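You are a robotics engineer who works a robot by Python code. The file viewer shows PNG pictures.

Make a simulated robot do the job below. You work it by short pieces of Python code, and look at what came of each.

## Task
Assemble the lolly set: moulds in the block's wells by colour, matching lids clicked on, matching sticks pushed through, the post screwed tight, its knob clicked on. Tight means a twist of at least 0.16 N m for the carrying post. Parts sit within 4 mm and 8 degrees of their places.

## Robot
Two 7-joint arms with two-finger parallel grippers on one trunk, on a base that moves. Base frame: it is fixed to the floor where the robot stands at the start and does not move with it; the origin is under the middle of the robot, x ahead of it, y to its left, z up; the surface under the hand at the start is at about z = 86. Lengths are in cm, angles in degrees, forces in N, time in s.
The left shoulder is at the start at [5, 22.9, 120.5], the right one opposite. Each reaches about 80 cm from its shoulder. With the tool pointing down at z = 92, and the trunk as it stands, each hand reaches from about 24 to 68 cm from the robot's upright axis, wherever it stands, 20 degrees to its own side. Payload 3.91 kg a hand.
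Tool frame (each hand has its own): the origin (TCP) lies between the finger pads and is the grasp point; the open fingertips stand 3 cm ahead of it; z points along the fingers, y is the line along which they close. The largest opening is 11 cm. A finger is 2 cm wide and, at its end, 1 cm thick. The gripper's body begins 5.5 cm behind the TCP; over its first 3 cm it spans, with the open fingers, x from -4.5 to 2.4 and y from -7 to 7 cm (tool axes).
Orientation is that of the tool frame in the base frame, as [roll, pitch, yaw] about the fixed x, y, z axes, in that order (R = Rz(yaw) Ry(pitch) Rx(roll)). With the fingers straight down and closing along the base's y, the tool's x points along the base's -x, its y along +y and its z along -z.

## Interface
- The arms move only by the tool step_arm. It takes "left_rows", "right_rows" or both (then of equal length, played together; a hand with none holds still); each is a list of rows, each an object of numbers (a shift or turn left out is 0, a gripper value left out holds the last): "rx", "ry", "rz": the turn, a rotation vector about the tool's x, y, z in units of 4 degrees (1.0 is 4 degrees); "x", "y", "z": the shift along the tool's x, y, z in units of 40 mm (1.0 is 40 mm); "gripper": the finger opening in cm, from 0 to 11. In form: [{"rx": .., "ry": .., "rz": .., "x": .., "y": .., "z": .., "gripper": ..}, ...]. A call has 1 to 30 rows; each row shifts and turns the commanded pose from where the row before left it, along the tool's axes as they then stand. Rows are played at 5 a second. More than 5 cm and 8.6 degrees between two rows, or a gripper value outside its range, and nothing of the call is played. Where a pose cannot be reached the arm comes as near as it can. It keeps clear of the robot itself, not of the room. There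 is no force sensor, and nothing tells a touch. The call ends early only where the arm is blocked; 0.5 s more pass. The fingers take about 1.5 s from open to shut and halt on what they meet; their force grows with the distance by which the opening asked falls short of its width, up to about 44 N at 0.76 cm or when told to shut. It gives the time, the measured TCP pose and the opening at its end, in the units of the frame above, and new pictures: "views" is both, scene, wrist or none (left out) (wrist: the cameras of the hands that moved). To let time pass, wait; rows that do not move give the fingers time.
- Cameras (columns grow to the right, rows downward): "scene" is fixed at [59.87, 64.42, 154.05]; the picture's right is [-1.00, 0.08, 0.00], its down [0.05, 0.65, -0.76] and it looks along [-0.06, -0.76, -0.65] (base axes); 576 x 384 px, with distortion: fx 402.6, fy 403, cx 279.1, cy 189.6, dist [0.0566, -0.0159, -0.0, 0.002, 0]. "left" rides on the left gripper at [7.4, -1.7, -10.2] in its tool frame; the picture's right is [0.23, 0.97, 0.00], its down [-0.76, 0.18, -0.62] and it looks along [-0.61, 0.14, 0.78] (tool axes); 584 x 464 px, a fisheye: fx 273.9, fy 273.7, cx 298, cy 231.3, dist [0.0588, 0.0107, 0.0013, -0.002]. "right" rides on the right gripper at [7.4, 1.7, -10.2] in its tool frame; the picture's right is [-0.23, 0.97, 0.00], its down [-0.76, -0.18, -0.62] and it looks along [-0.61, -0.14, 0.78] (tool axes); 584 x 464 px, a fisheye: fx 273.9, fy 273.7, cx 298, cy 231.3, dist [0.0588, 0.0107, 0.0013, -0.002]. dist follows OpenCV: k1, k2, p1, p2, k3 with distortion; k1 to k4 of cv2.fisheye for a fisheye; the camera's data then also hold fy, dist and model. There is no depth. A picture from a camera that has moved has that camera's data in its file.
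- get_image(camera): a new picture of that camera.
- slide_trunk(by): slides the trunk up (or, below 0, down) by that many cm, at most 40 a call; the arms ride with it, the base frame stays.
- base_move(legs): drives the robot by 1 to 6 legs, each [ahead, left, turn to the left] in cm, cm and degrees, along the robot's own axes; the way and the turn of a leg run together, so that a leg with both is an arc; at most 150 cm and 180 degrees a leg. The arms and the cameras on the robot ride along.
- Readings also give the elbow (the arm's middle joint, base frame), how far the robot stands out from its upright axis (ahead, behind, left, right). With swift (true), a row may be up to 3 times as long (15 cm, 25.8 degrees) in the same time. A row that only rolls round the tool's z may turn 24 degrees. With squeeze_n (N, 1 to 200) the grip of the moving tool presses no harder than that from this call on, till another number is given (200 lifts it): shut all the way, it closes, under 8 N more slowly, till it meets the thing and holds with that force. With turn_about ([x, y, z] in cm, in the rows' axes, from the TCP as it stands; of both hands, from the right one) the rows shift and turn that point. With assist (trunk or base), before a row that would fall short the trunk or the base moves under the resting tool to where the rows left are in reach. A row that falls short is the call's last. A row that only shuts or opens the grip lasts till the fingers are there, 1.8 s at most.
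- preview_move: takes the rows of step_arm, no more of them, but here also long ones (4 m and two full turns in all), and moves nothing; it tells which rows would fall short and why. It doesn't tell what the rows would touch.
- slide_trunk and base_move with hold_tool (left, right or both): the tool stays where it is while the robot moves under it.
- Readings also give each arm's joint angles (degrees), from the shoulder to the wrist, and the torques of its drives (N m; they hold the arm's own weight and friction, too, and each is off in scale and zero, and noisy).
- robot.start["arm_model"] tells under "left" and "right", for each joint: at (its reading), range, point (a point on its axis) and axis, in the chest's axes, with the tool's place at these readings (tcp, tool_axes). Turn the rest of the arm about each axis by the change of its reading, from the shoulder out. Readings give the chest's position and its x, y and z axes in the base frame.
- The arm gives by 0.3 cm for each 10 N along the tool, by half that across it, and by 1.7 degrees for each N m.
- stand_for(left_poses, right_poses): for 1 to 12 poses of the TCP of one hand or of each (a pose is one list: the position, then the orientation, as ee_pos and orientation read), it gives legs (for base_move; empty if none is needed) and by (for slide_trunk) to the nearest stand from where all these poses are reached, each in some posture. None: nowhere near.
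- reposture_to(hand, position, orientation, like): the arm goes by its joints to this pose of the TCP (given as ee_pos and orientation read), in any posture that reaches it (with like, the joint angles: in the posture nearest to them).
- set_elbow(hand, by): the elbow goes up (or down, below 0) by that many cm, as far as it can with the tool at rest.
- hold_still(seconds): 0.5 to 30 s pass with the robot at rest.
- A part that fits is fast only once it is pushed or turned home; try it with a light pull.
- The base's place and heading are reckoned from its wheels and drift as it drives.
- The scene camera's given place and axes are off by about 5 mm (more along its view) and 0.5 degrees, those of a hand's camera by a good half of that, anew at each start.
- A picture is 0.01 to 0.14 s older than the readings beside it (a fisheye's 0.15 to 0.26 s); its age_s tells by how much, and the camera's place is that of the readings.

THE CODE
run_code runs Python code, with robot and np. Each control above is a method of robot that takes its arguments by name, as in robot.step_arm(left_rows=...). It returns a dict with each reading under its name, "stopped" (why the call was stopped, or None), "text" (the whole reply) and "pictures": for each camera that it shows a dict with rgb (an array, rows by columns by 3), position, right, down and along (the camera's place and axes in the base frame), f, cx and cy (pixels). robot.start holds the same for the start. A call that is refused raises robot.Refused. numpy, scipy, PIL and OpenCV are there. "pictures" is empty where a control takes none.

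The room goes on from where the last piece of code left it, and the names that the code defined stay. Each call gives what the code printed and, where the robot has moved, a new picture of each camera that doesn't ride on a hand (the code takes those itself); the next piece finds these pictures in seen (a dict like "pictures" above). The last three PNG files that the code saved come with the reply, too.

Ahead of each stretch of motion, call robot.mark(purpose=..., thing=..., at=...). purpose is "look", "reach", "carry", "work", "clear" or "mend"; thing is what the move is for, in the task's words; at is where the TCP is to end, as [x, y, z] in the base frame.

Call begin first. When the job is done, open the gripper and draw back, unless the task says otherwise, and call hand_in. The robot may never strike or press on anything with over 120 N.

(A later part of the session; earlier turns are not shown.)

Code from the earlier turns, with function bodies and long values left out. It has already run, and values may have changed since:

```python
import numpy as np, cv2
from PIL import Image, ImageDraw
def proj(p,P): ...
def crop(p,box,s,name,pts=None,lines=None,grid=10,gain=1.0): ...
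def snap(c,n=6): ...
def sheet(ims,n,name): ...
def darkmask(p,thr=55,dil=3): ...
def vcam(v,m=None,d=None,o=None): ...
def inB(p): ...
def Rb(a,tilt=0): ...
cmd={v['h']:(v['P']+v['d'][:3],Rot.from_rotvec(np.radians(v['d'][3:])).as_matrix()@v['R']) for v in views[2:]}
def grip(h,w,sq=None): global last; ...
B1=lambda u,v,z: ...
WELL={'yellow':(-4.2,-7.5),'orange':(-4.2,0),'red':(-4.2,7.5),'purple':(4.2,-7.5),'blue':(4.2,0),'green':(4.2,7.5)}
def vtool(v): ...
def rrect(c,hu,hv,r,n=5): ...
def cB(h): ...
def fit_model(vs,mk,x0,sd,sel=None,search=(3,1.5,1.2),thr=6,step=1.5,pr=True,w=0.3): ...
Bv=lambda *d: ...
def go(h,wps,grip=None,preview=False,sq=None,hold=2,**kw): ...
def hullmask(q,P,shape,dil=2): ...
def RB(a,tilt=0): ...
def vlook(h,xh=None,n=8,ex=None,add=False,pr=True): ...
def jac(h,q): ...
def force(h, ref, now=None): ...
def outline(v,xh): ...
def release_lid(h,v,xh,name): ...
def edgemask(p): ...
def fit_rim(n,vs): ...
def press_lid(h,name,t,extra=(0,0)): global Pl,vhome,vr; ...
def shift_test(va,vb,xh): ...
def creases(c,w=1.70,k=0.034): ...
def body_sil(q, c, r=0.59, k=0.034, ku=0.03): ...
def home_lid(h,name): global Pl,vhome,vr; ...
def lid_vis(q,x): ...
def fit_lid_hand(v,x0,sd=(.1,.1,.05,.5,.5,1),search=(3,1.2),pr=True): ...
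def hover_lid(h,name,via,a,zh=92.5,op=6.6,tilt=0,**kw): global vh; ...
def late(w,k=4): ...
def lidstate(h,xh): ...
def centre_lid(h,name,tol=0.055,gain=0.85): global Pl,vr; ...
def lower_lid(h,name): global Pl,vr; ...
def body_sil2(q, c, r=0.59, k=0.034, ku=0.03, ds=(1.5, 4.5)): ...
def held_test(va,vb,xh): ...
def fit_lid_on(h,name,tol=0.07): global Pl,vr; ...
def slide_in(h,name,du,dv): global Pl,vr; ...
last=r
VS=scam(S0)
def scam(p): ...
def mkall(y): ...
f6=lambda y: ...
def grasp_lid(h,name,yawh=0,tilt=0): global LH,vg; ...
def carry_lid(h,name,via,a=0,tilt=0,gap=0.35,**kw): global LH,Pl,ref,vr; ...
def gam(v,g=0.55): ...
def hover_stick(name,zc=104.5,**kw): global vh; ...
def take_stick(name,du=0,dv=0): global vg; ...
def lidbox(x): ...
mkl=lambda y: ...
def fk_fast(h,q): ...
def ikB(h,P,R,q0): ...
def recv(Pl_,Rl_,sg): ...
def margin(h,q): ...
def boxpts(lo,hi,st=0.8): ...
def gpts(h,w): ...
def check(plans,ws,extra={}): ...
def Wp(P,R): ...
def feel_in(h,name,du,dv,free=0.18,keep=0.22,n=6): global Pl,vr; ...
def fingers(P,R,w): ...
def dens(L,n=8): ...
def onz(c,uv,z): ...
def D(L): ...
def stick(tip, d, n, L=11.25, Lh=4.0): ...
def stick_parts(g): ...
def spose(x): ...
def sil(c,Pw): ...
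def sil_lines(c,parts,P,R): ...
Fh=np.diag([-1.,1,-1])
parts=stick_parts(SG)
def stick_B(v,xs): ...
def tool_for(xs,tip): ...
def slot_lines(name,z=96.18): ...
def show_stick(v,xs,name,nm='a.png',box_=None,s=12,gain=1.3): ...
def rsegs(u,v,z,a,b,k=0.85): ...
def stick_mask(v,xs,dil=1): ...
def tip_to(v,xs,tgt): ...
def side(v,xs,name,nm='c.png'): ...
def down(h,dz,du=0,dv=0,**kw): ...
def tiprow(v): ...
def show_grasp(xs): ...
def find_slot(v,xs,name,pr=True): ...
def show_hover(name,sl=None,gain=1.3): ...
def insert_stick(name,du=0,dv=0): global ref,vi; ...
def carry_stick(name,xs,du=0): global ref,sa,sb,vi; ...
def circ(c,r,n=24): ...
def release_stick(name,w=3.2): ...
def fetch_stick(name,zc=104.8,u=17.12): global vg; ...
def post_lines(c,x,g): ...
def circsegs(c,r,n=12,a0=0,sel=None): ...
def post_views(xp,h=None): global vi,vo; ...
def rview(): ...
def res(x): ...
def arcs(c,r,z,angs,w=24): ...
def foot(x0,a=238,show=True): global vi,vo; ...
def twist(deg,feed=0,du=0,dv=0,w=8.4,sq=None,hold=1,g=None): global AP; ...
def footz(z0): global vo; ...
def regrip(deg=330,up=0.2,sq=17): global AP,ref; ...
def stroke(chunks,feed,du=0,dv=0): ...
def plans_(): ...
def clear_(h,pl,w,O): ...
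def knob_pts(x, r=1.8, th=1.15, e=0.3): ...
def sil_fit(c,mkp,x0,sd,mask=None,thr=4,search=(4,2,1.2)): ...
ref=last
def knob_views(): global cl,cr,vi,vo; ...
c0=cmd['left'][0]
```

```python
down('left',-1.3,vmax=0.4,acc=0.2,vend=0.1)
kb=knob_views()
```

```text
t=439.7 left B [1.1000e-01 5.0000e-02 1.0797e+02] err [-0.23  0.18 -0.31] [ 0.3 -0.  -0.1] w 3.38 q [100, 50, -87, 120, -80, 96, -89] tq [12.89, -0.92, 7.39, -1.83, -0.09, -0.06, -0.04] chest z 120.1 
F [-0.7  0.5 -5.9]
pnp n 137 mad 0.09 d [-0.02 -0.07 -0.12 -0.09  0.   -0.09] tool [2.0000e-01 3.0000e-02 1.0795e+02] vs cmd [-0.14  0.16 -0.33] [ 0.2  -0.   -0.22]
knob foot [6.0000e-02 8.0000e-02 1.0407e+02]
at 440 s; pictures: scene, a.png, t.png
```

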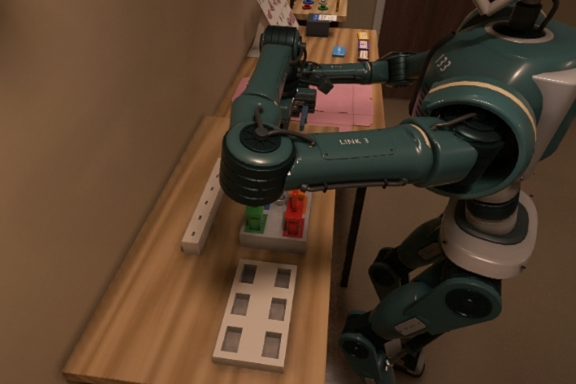

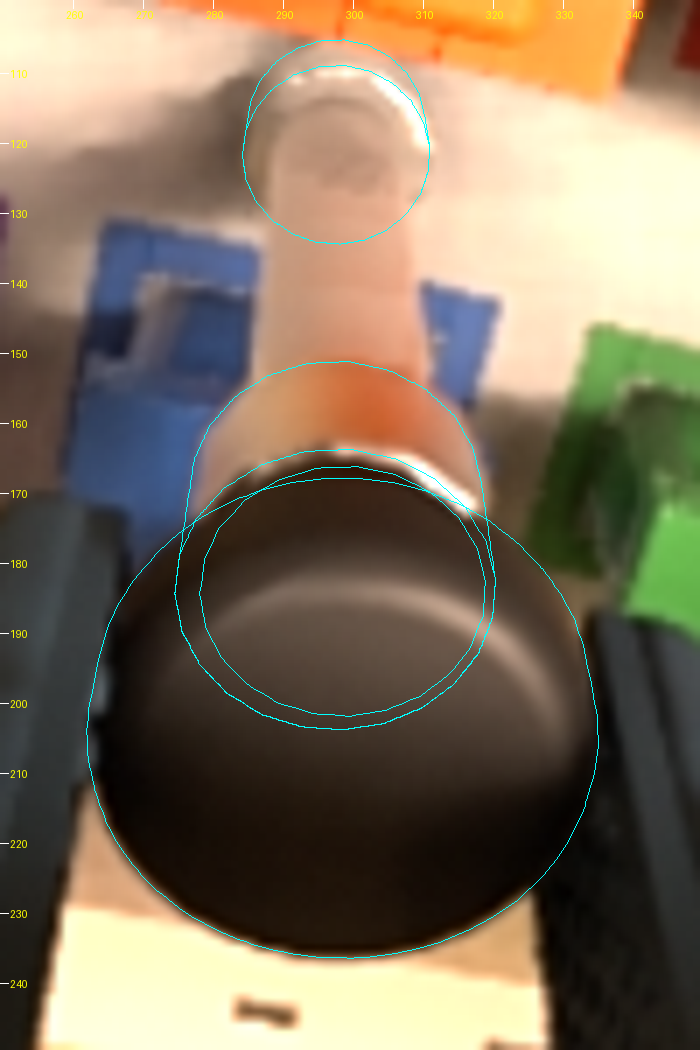

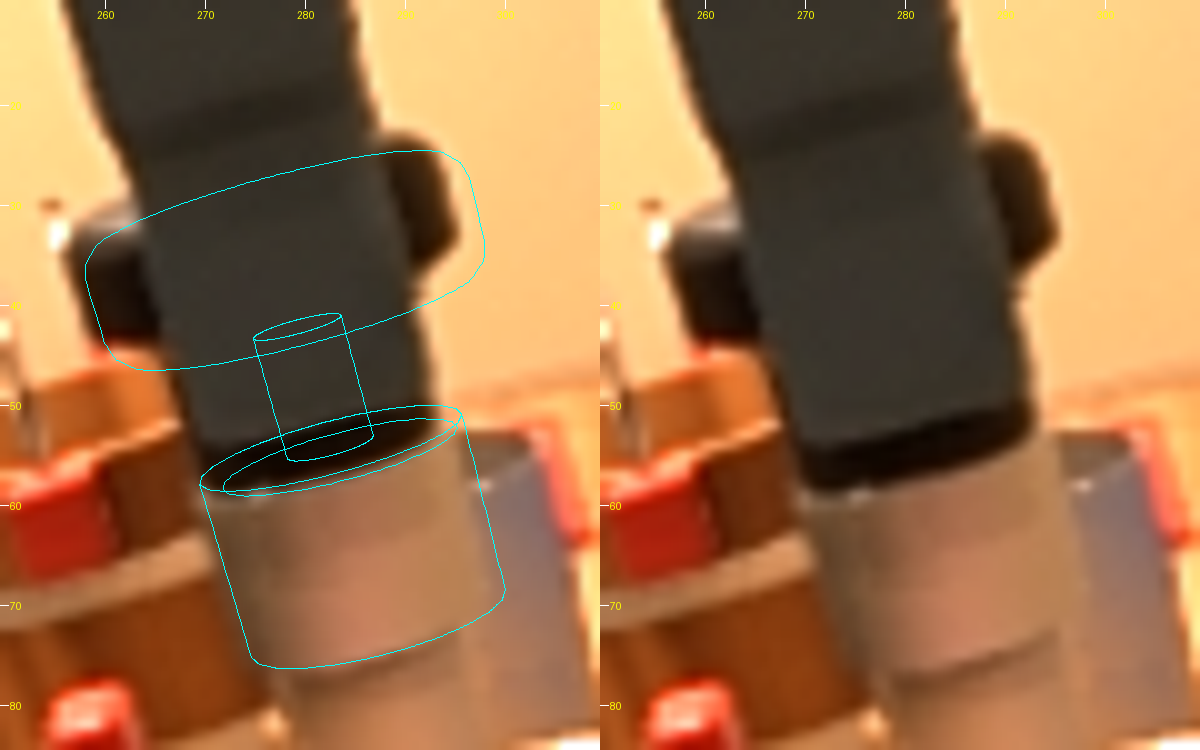

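```python
robot.mark(purpose='clear',thing='knob',at=B1(-2,19,115).round(1).tolist())
grip('left',6.0)
m=cB('left')
go('left',[(B1(m[0],m[1],113.2),None),(B1(-2,19,115),None)],rad=1.8,vend=0.4,vmax=3.0,acc=1.0)
vf=vlook('left',ex=[np.r_[circ((0,0,90),1.6),circ((0,0,107),2)]]);vo=rview();VS7=scam(snap('scene',12))
def full_lines(c):
    L=[]
    for n,w in WELL.items():
        L+=D([rrect((*w,95.35),1.74,2.65,.01)])+sil_lines(c,parts[:1],np.array([*w,96.25]),RB(90)@Fh)
    return L+post_lines(c,(0,0),[(1.28,90,91.6),(1.28,102.3,104.1),(1.75,105.6,106.8)])
def frame(c,pad=12):
    px=proj(c,np.array([[u,v,z] for u in(-7.1,7.1) for v in(-11.2,11.2) for z in(86,100)]+[[0,0,107.5]]));H,W=c['rgb'].shape[:2]
    return (max(0,int(px[:,0].min())-pad),max(0,int(px[:,1].min())-pad),min(W,int(px[:,0].max())+pad),min(H,int(px[:,1].max())+pad))
for c,nm in((inB(vcam(vf)),'a.png'),(inB(vcam(vo)),'b.png'),(VS7,'c.png')):
    b=frame(c);s_=max(2,int(1100/max(b[2]-b[0],b[3]-b[1])));crop(c,b,s_,nm,gain=1.6,lines=full_lines(c))
```

```text
t=440.5 left B [  0.32   0.   108.09] err [-0.02  0.13 -0.19] [ 0.2 -0.  -0.1] w 6.01 q [100, 49, -87, 120, -79, 96, -89] tq [10.52, -0.72, 5.55, -1.26, 0.06, -0.04, -0.04] chest z 120.11 
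t=443.4 left B [ -1.84  19.15 114.94] err [ 0.16  0.15 -0.06] [ 0.3 -0.  -0.1] w 6.01 q [107, 85, -77, 128, -69, 112, -113] tq [5.11, -3.27, 4.53, -1.79, 0.03, 0.02, 0.03] chest z 120.1 
pnp n 97 mad 0.1 d [-0.03 -0.06 -0.08 -0.02  0.07 -0.06] tool [ -1.89  19.09 114.92] vs cmd [ 0.11  0.09 -0.08] [ 0.26  0.03 -0.19]
pnp n 15 mad 0.07 d [ 0.05 -0.17 -0.08 -0.07  0.   -0.04] tool [ 6.0000e-02 -1.9220e+01  1.0111e+02] vs cmd [ 0.06 -0.22  0.11] [ 0.23  0.05 -0.07]
at 443 s; pictures: scene, a.png, b.png, c.png
```

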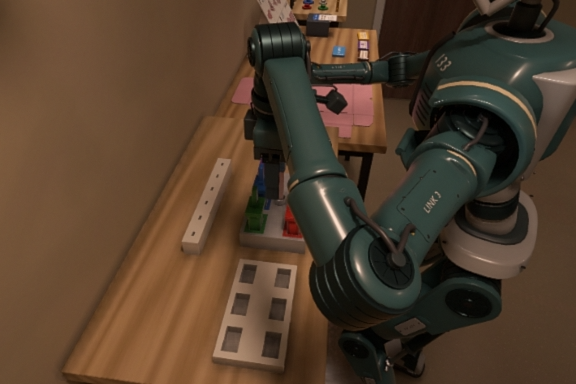

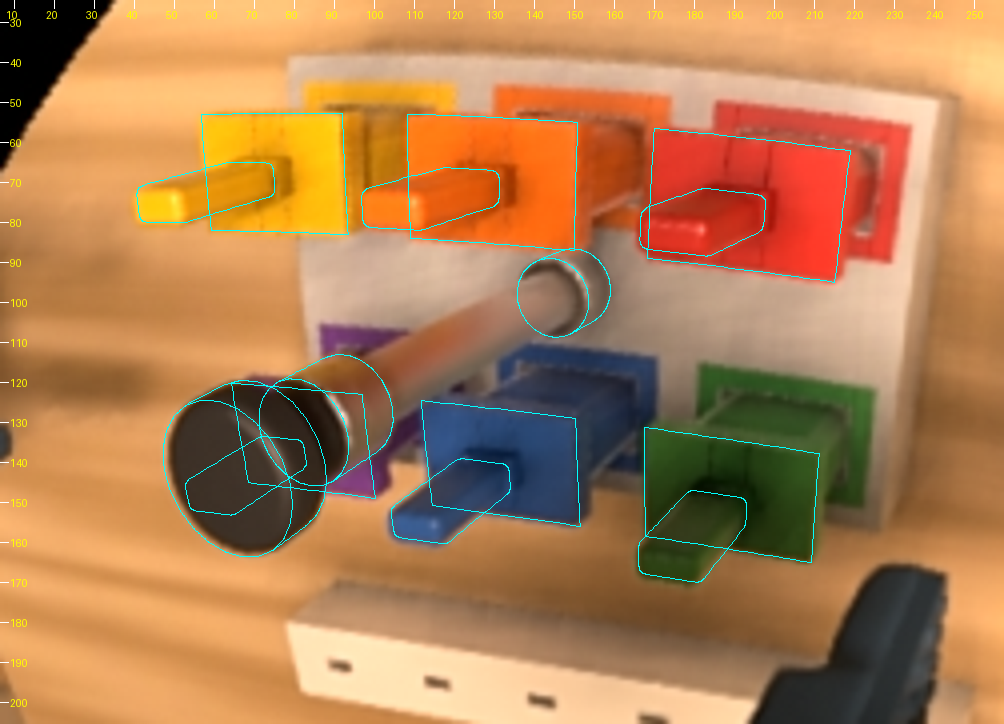

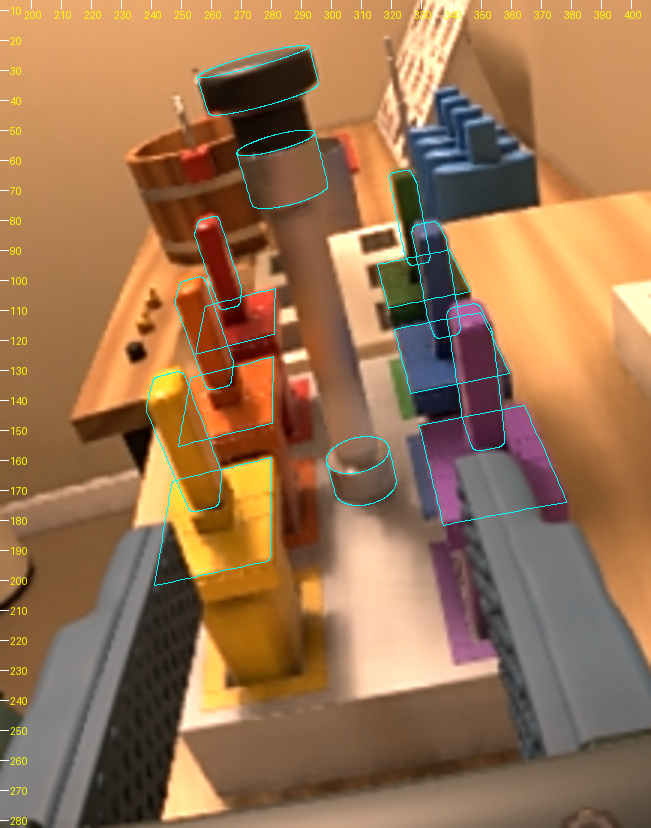

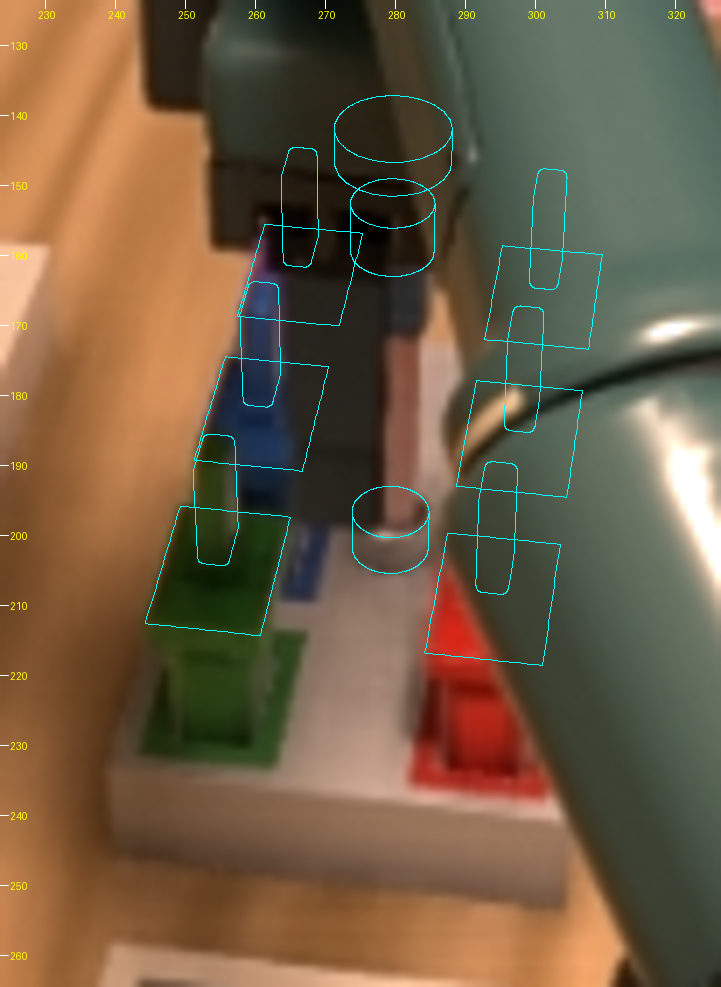

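```python
ca=inB(vcam(vf));cb_=inB(vcam(vo))
def occl(c,name,v):
    m=darkmask(v['p'])&False;w=WELL[name];d0=np.linalg.norm(np.array([*w,95.3])-c['position'])
    items=[np.r_[rrect((*x,95.4),.6,1.05,.01),rrect((*x,100.2),.6,1.05,.01)] for x in WELL.values()]
    items+=[np.r_[rrect((*x,94.3),1.8,2.7,.01),rrect((*x,95.4),1.8,2.7,.01)] for n,x in WELL.items() if n!=name and np.linalg.norm(np.array([*x,95.3])-c['position'])<d0]
    items+=[np.r_[circ((0,0,90),1),circ((0,0,104),1.3)],np.r_[circ((0,0,104),1.8),circ((0,0,107),1.8)]]
    P,R=vtool(v)
    for s_ in(-1,1):
        wd=last[v['h']+'_width']/2;items.append(boxpts((-1.1,min(s_*wd,s_*(wd+1.6)),-4),(1.1,max(s_*wd,s_*(wd+1.6)),3),.8)@R.T+P)
    for Q in items: m|=hullmask(c,Q,m.shape,1)
    return m
for n,w in WELL.items():
    x=fit_model([(ca,occl(ca,n,vf)),(cb_,occl(cb_,n,vo))],lambda y:np.array(rsegs(y[0],y[1],y[2],1.74,2.65)),[*w,95.35],[.3,.3,.3],search=(2,1.5,1.2),thr=3,step=1.0,pr=False)
    print(n,(x-[*w,95.35]).round(2))
crop(ca,(20,20,260,190),5,'a.png',gain=1.6);crop(cb_,(220,10,400,260),4,'b.png',gain=1.7)
i0=Image.fromarray(np.clip(VS['rgb']*1.3,0,255).astype(np.uint8));i1=Image.fromarray(np.clip(VS7['rgb']*1.3,0,255).astype(np.uint8));sheet([i0,i1],2,'c.png')
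```

```text
yellow [ 0.05 -0.04  0.04]
orange [0.03 0.04 0.04]
red [ 0.01 -0.01  0.04]
purple [-0.05 -0.37  0.34]
blue [ 0.03 -0.05  0.05]
green [0.02 0.02 0.06]
at 443 s; pictures: a.png, b.png, c.png
```

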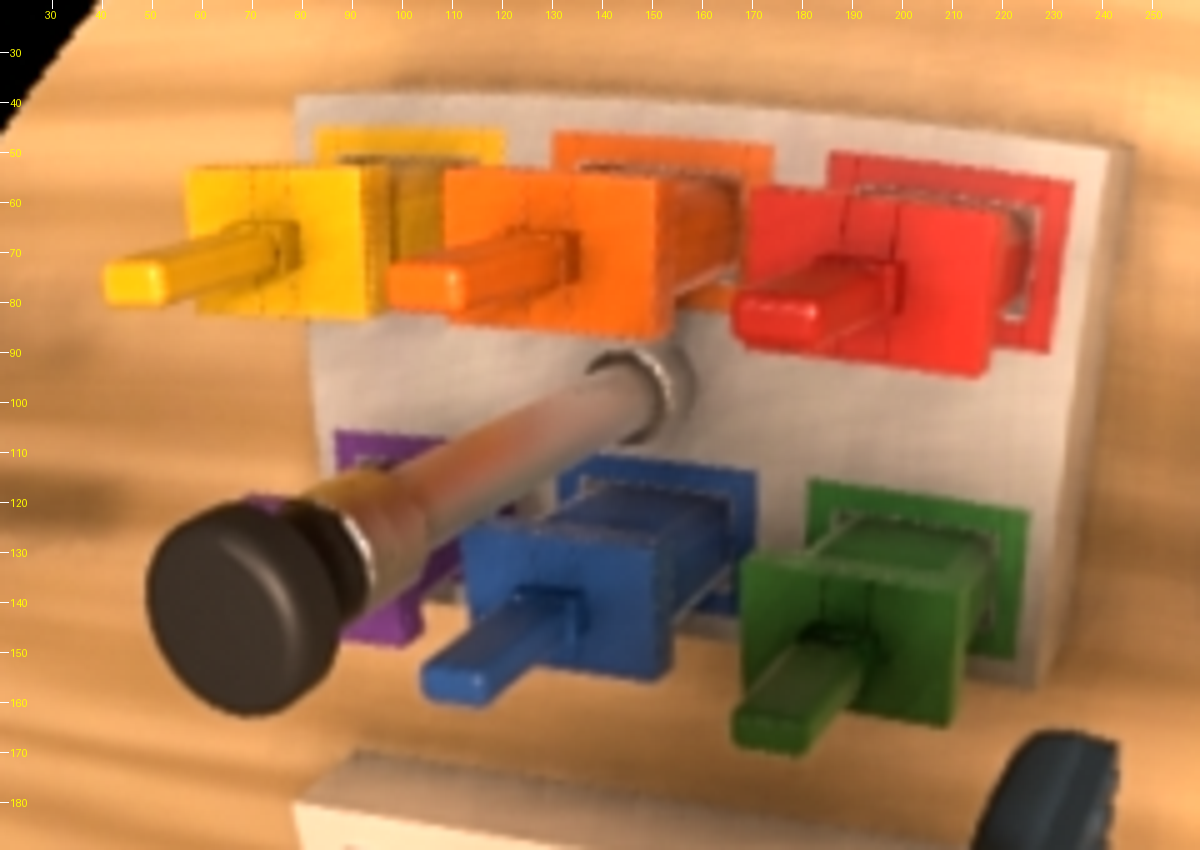

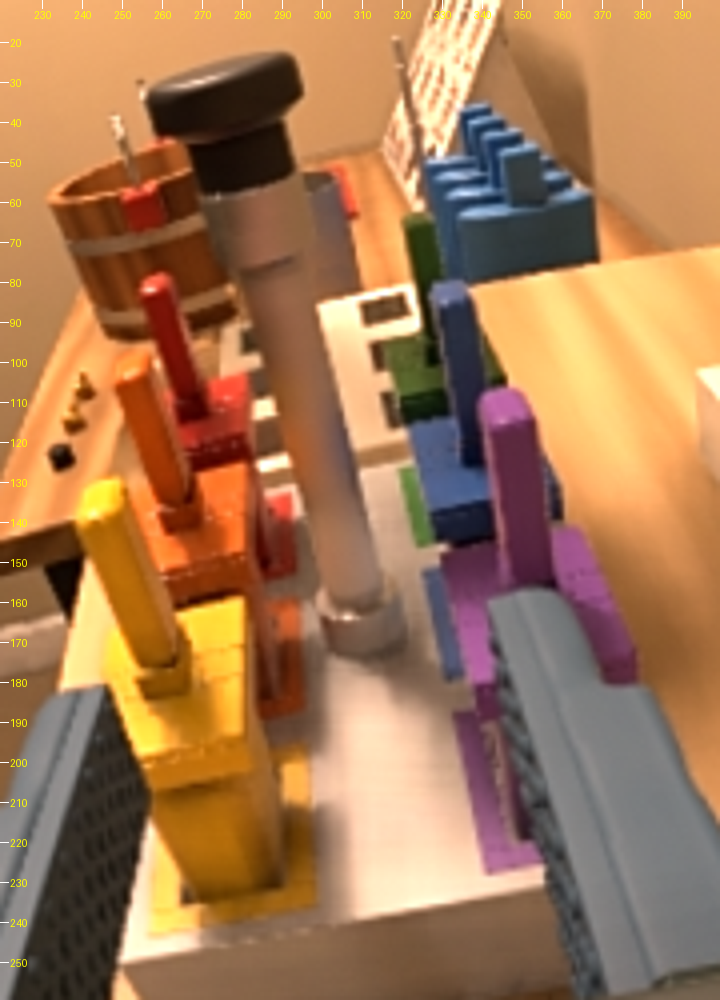

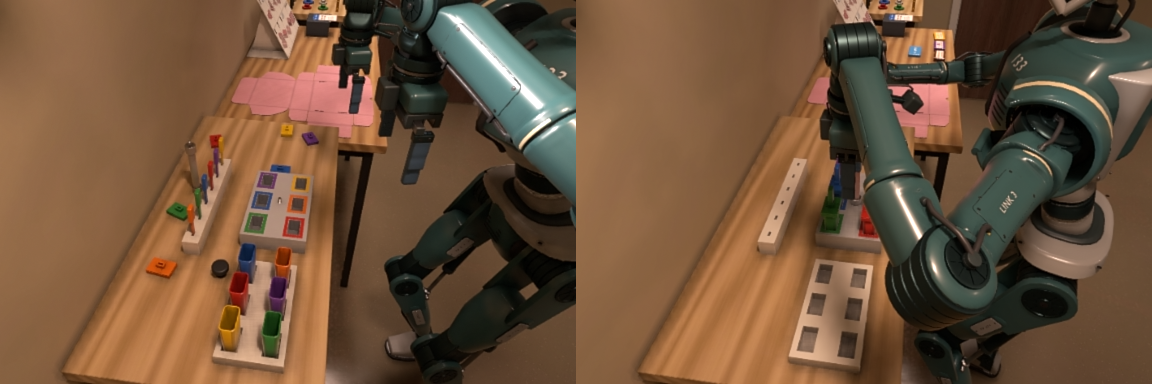

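```python
robot.mark(purpose='clear',thing='lolly set',at=B1(0,-28,102).round(1).tolist())
go('right',[(B1(0,-28,102),Rb(-90,72))],vmax=2.5,acc=0.8,vend=0.4)
vo=rview();cb_=inB(vcam(vo))
for n in('purple','yellow'):
    w=WELL[n]
    x=fit_model([(cb_,occl(cb_,n,vo))],lambda y:np.array(rsegs(y[0],w[1],y[1],1.74,2.65)),[w[0],95.35],[.3,.3],search=(2,1.5,1.2),thr=3,step=1.0,pr=False)
    print(n,(x-[w[0],95.35]).round(2))
b=frame(cb_,6);s_=int(1100/max(b[2]-b[0],b[3]-b[1]))
crop(cb_,b,s_,'a.png',gain=1.7,lines=full_lines(cb_));crop(cb_,b,s_,'b.png',gain=1.7)
print(last['left_width'],last['right_width'])
```

```text
t=445.3 right B [ 8.0000e-02 -2.8060e+01  1.0203e+02] err [ 0.08 -0.06  0.03] [ 0.1  0.  -0.1] w 4.96 q [56, 36, -56, 77, -48, 81, -82] tq [11.56, 1.89, 6.57, 1.43, 0.62, -0.07, -0.09] chest z 120.1 
pnp n 47 mad 0.19 d [-0.02 -0.14  0.05  0.02  0.04 -0.02] tool [  0.13 -28.23 102.09] vs cmd [ 0.13 -0.23  0.09] [ 0.17  0.05 -0.1 ]
purple [-0.01  0.11]
yellow [0.03 0.03]
6.01 4.96
at 445 s; pictures: scene, a.png, b.png
```

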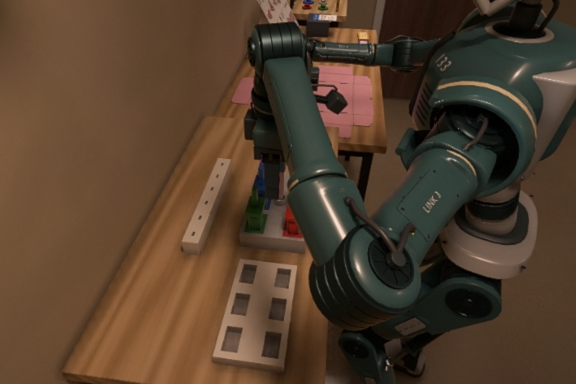

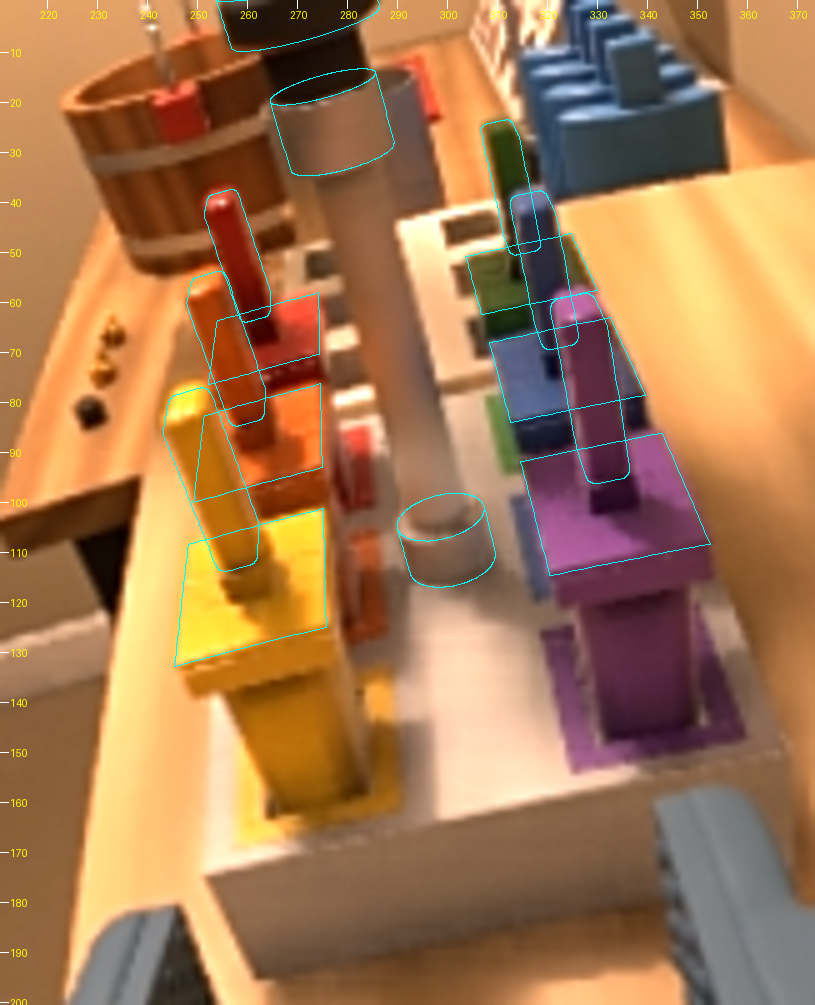

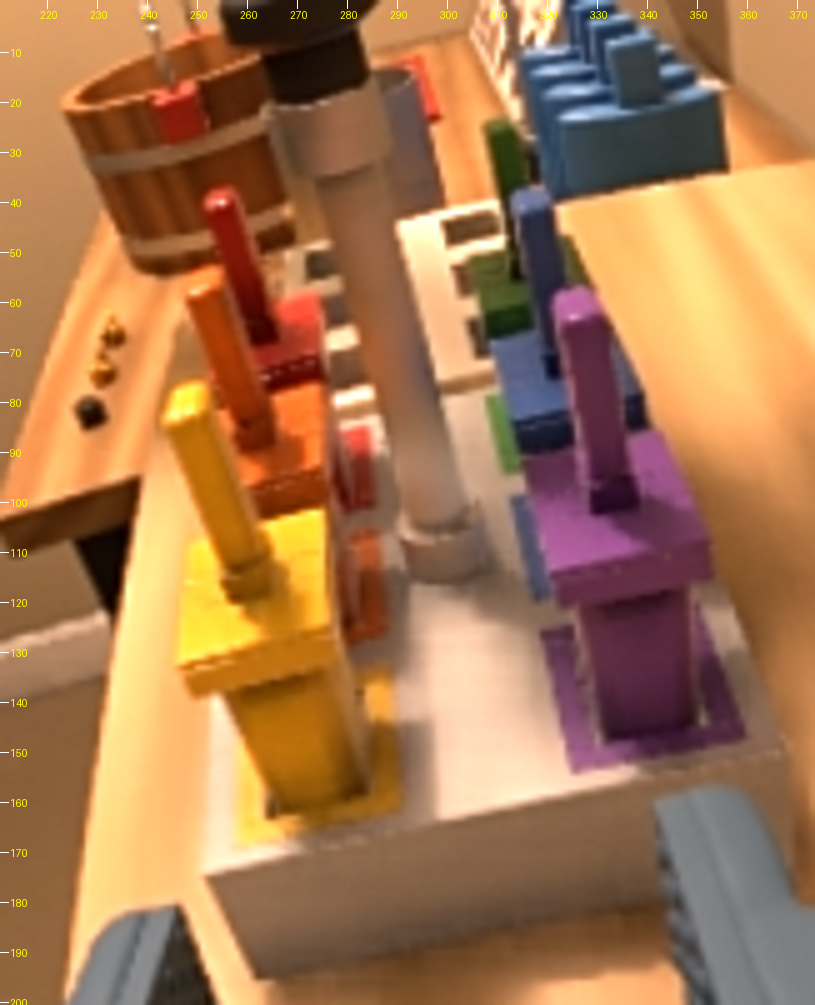

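Request:
hand_in()

```text
Handed in.
```

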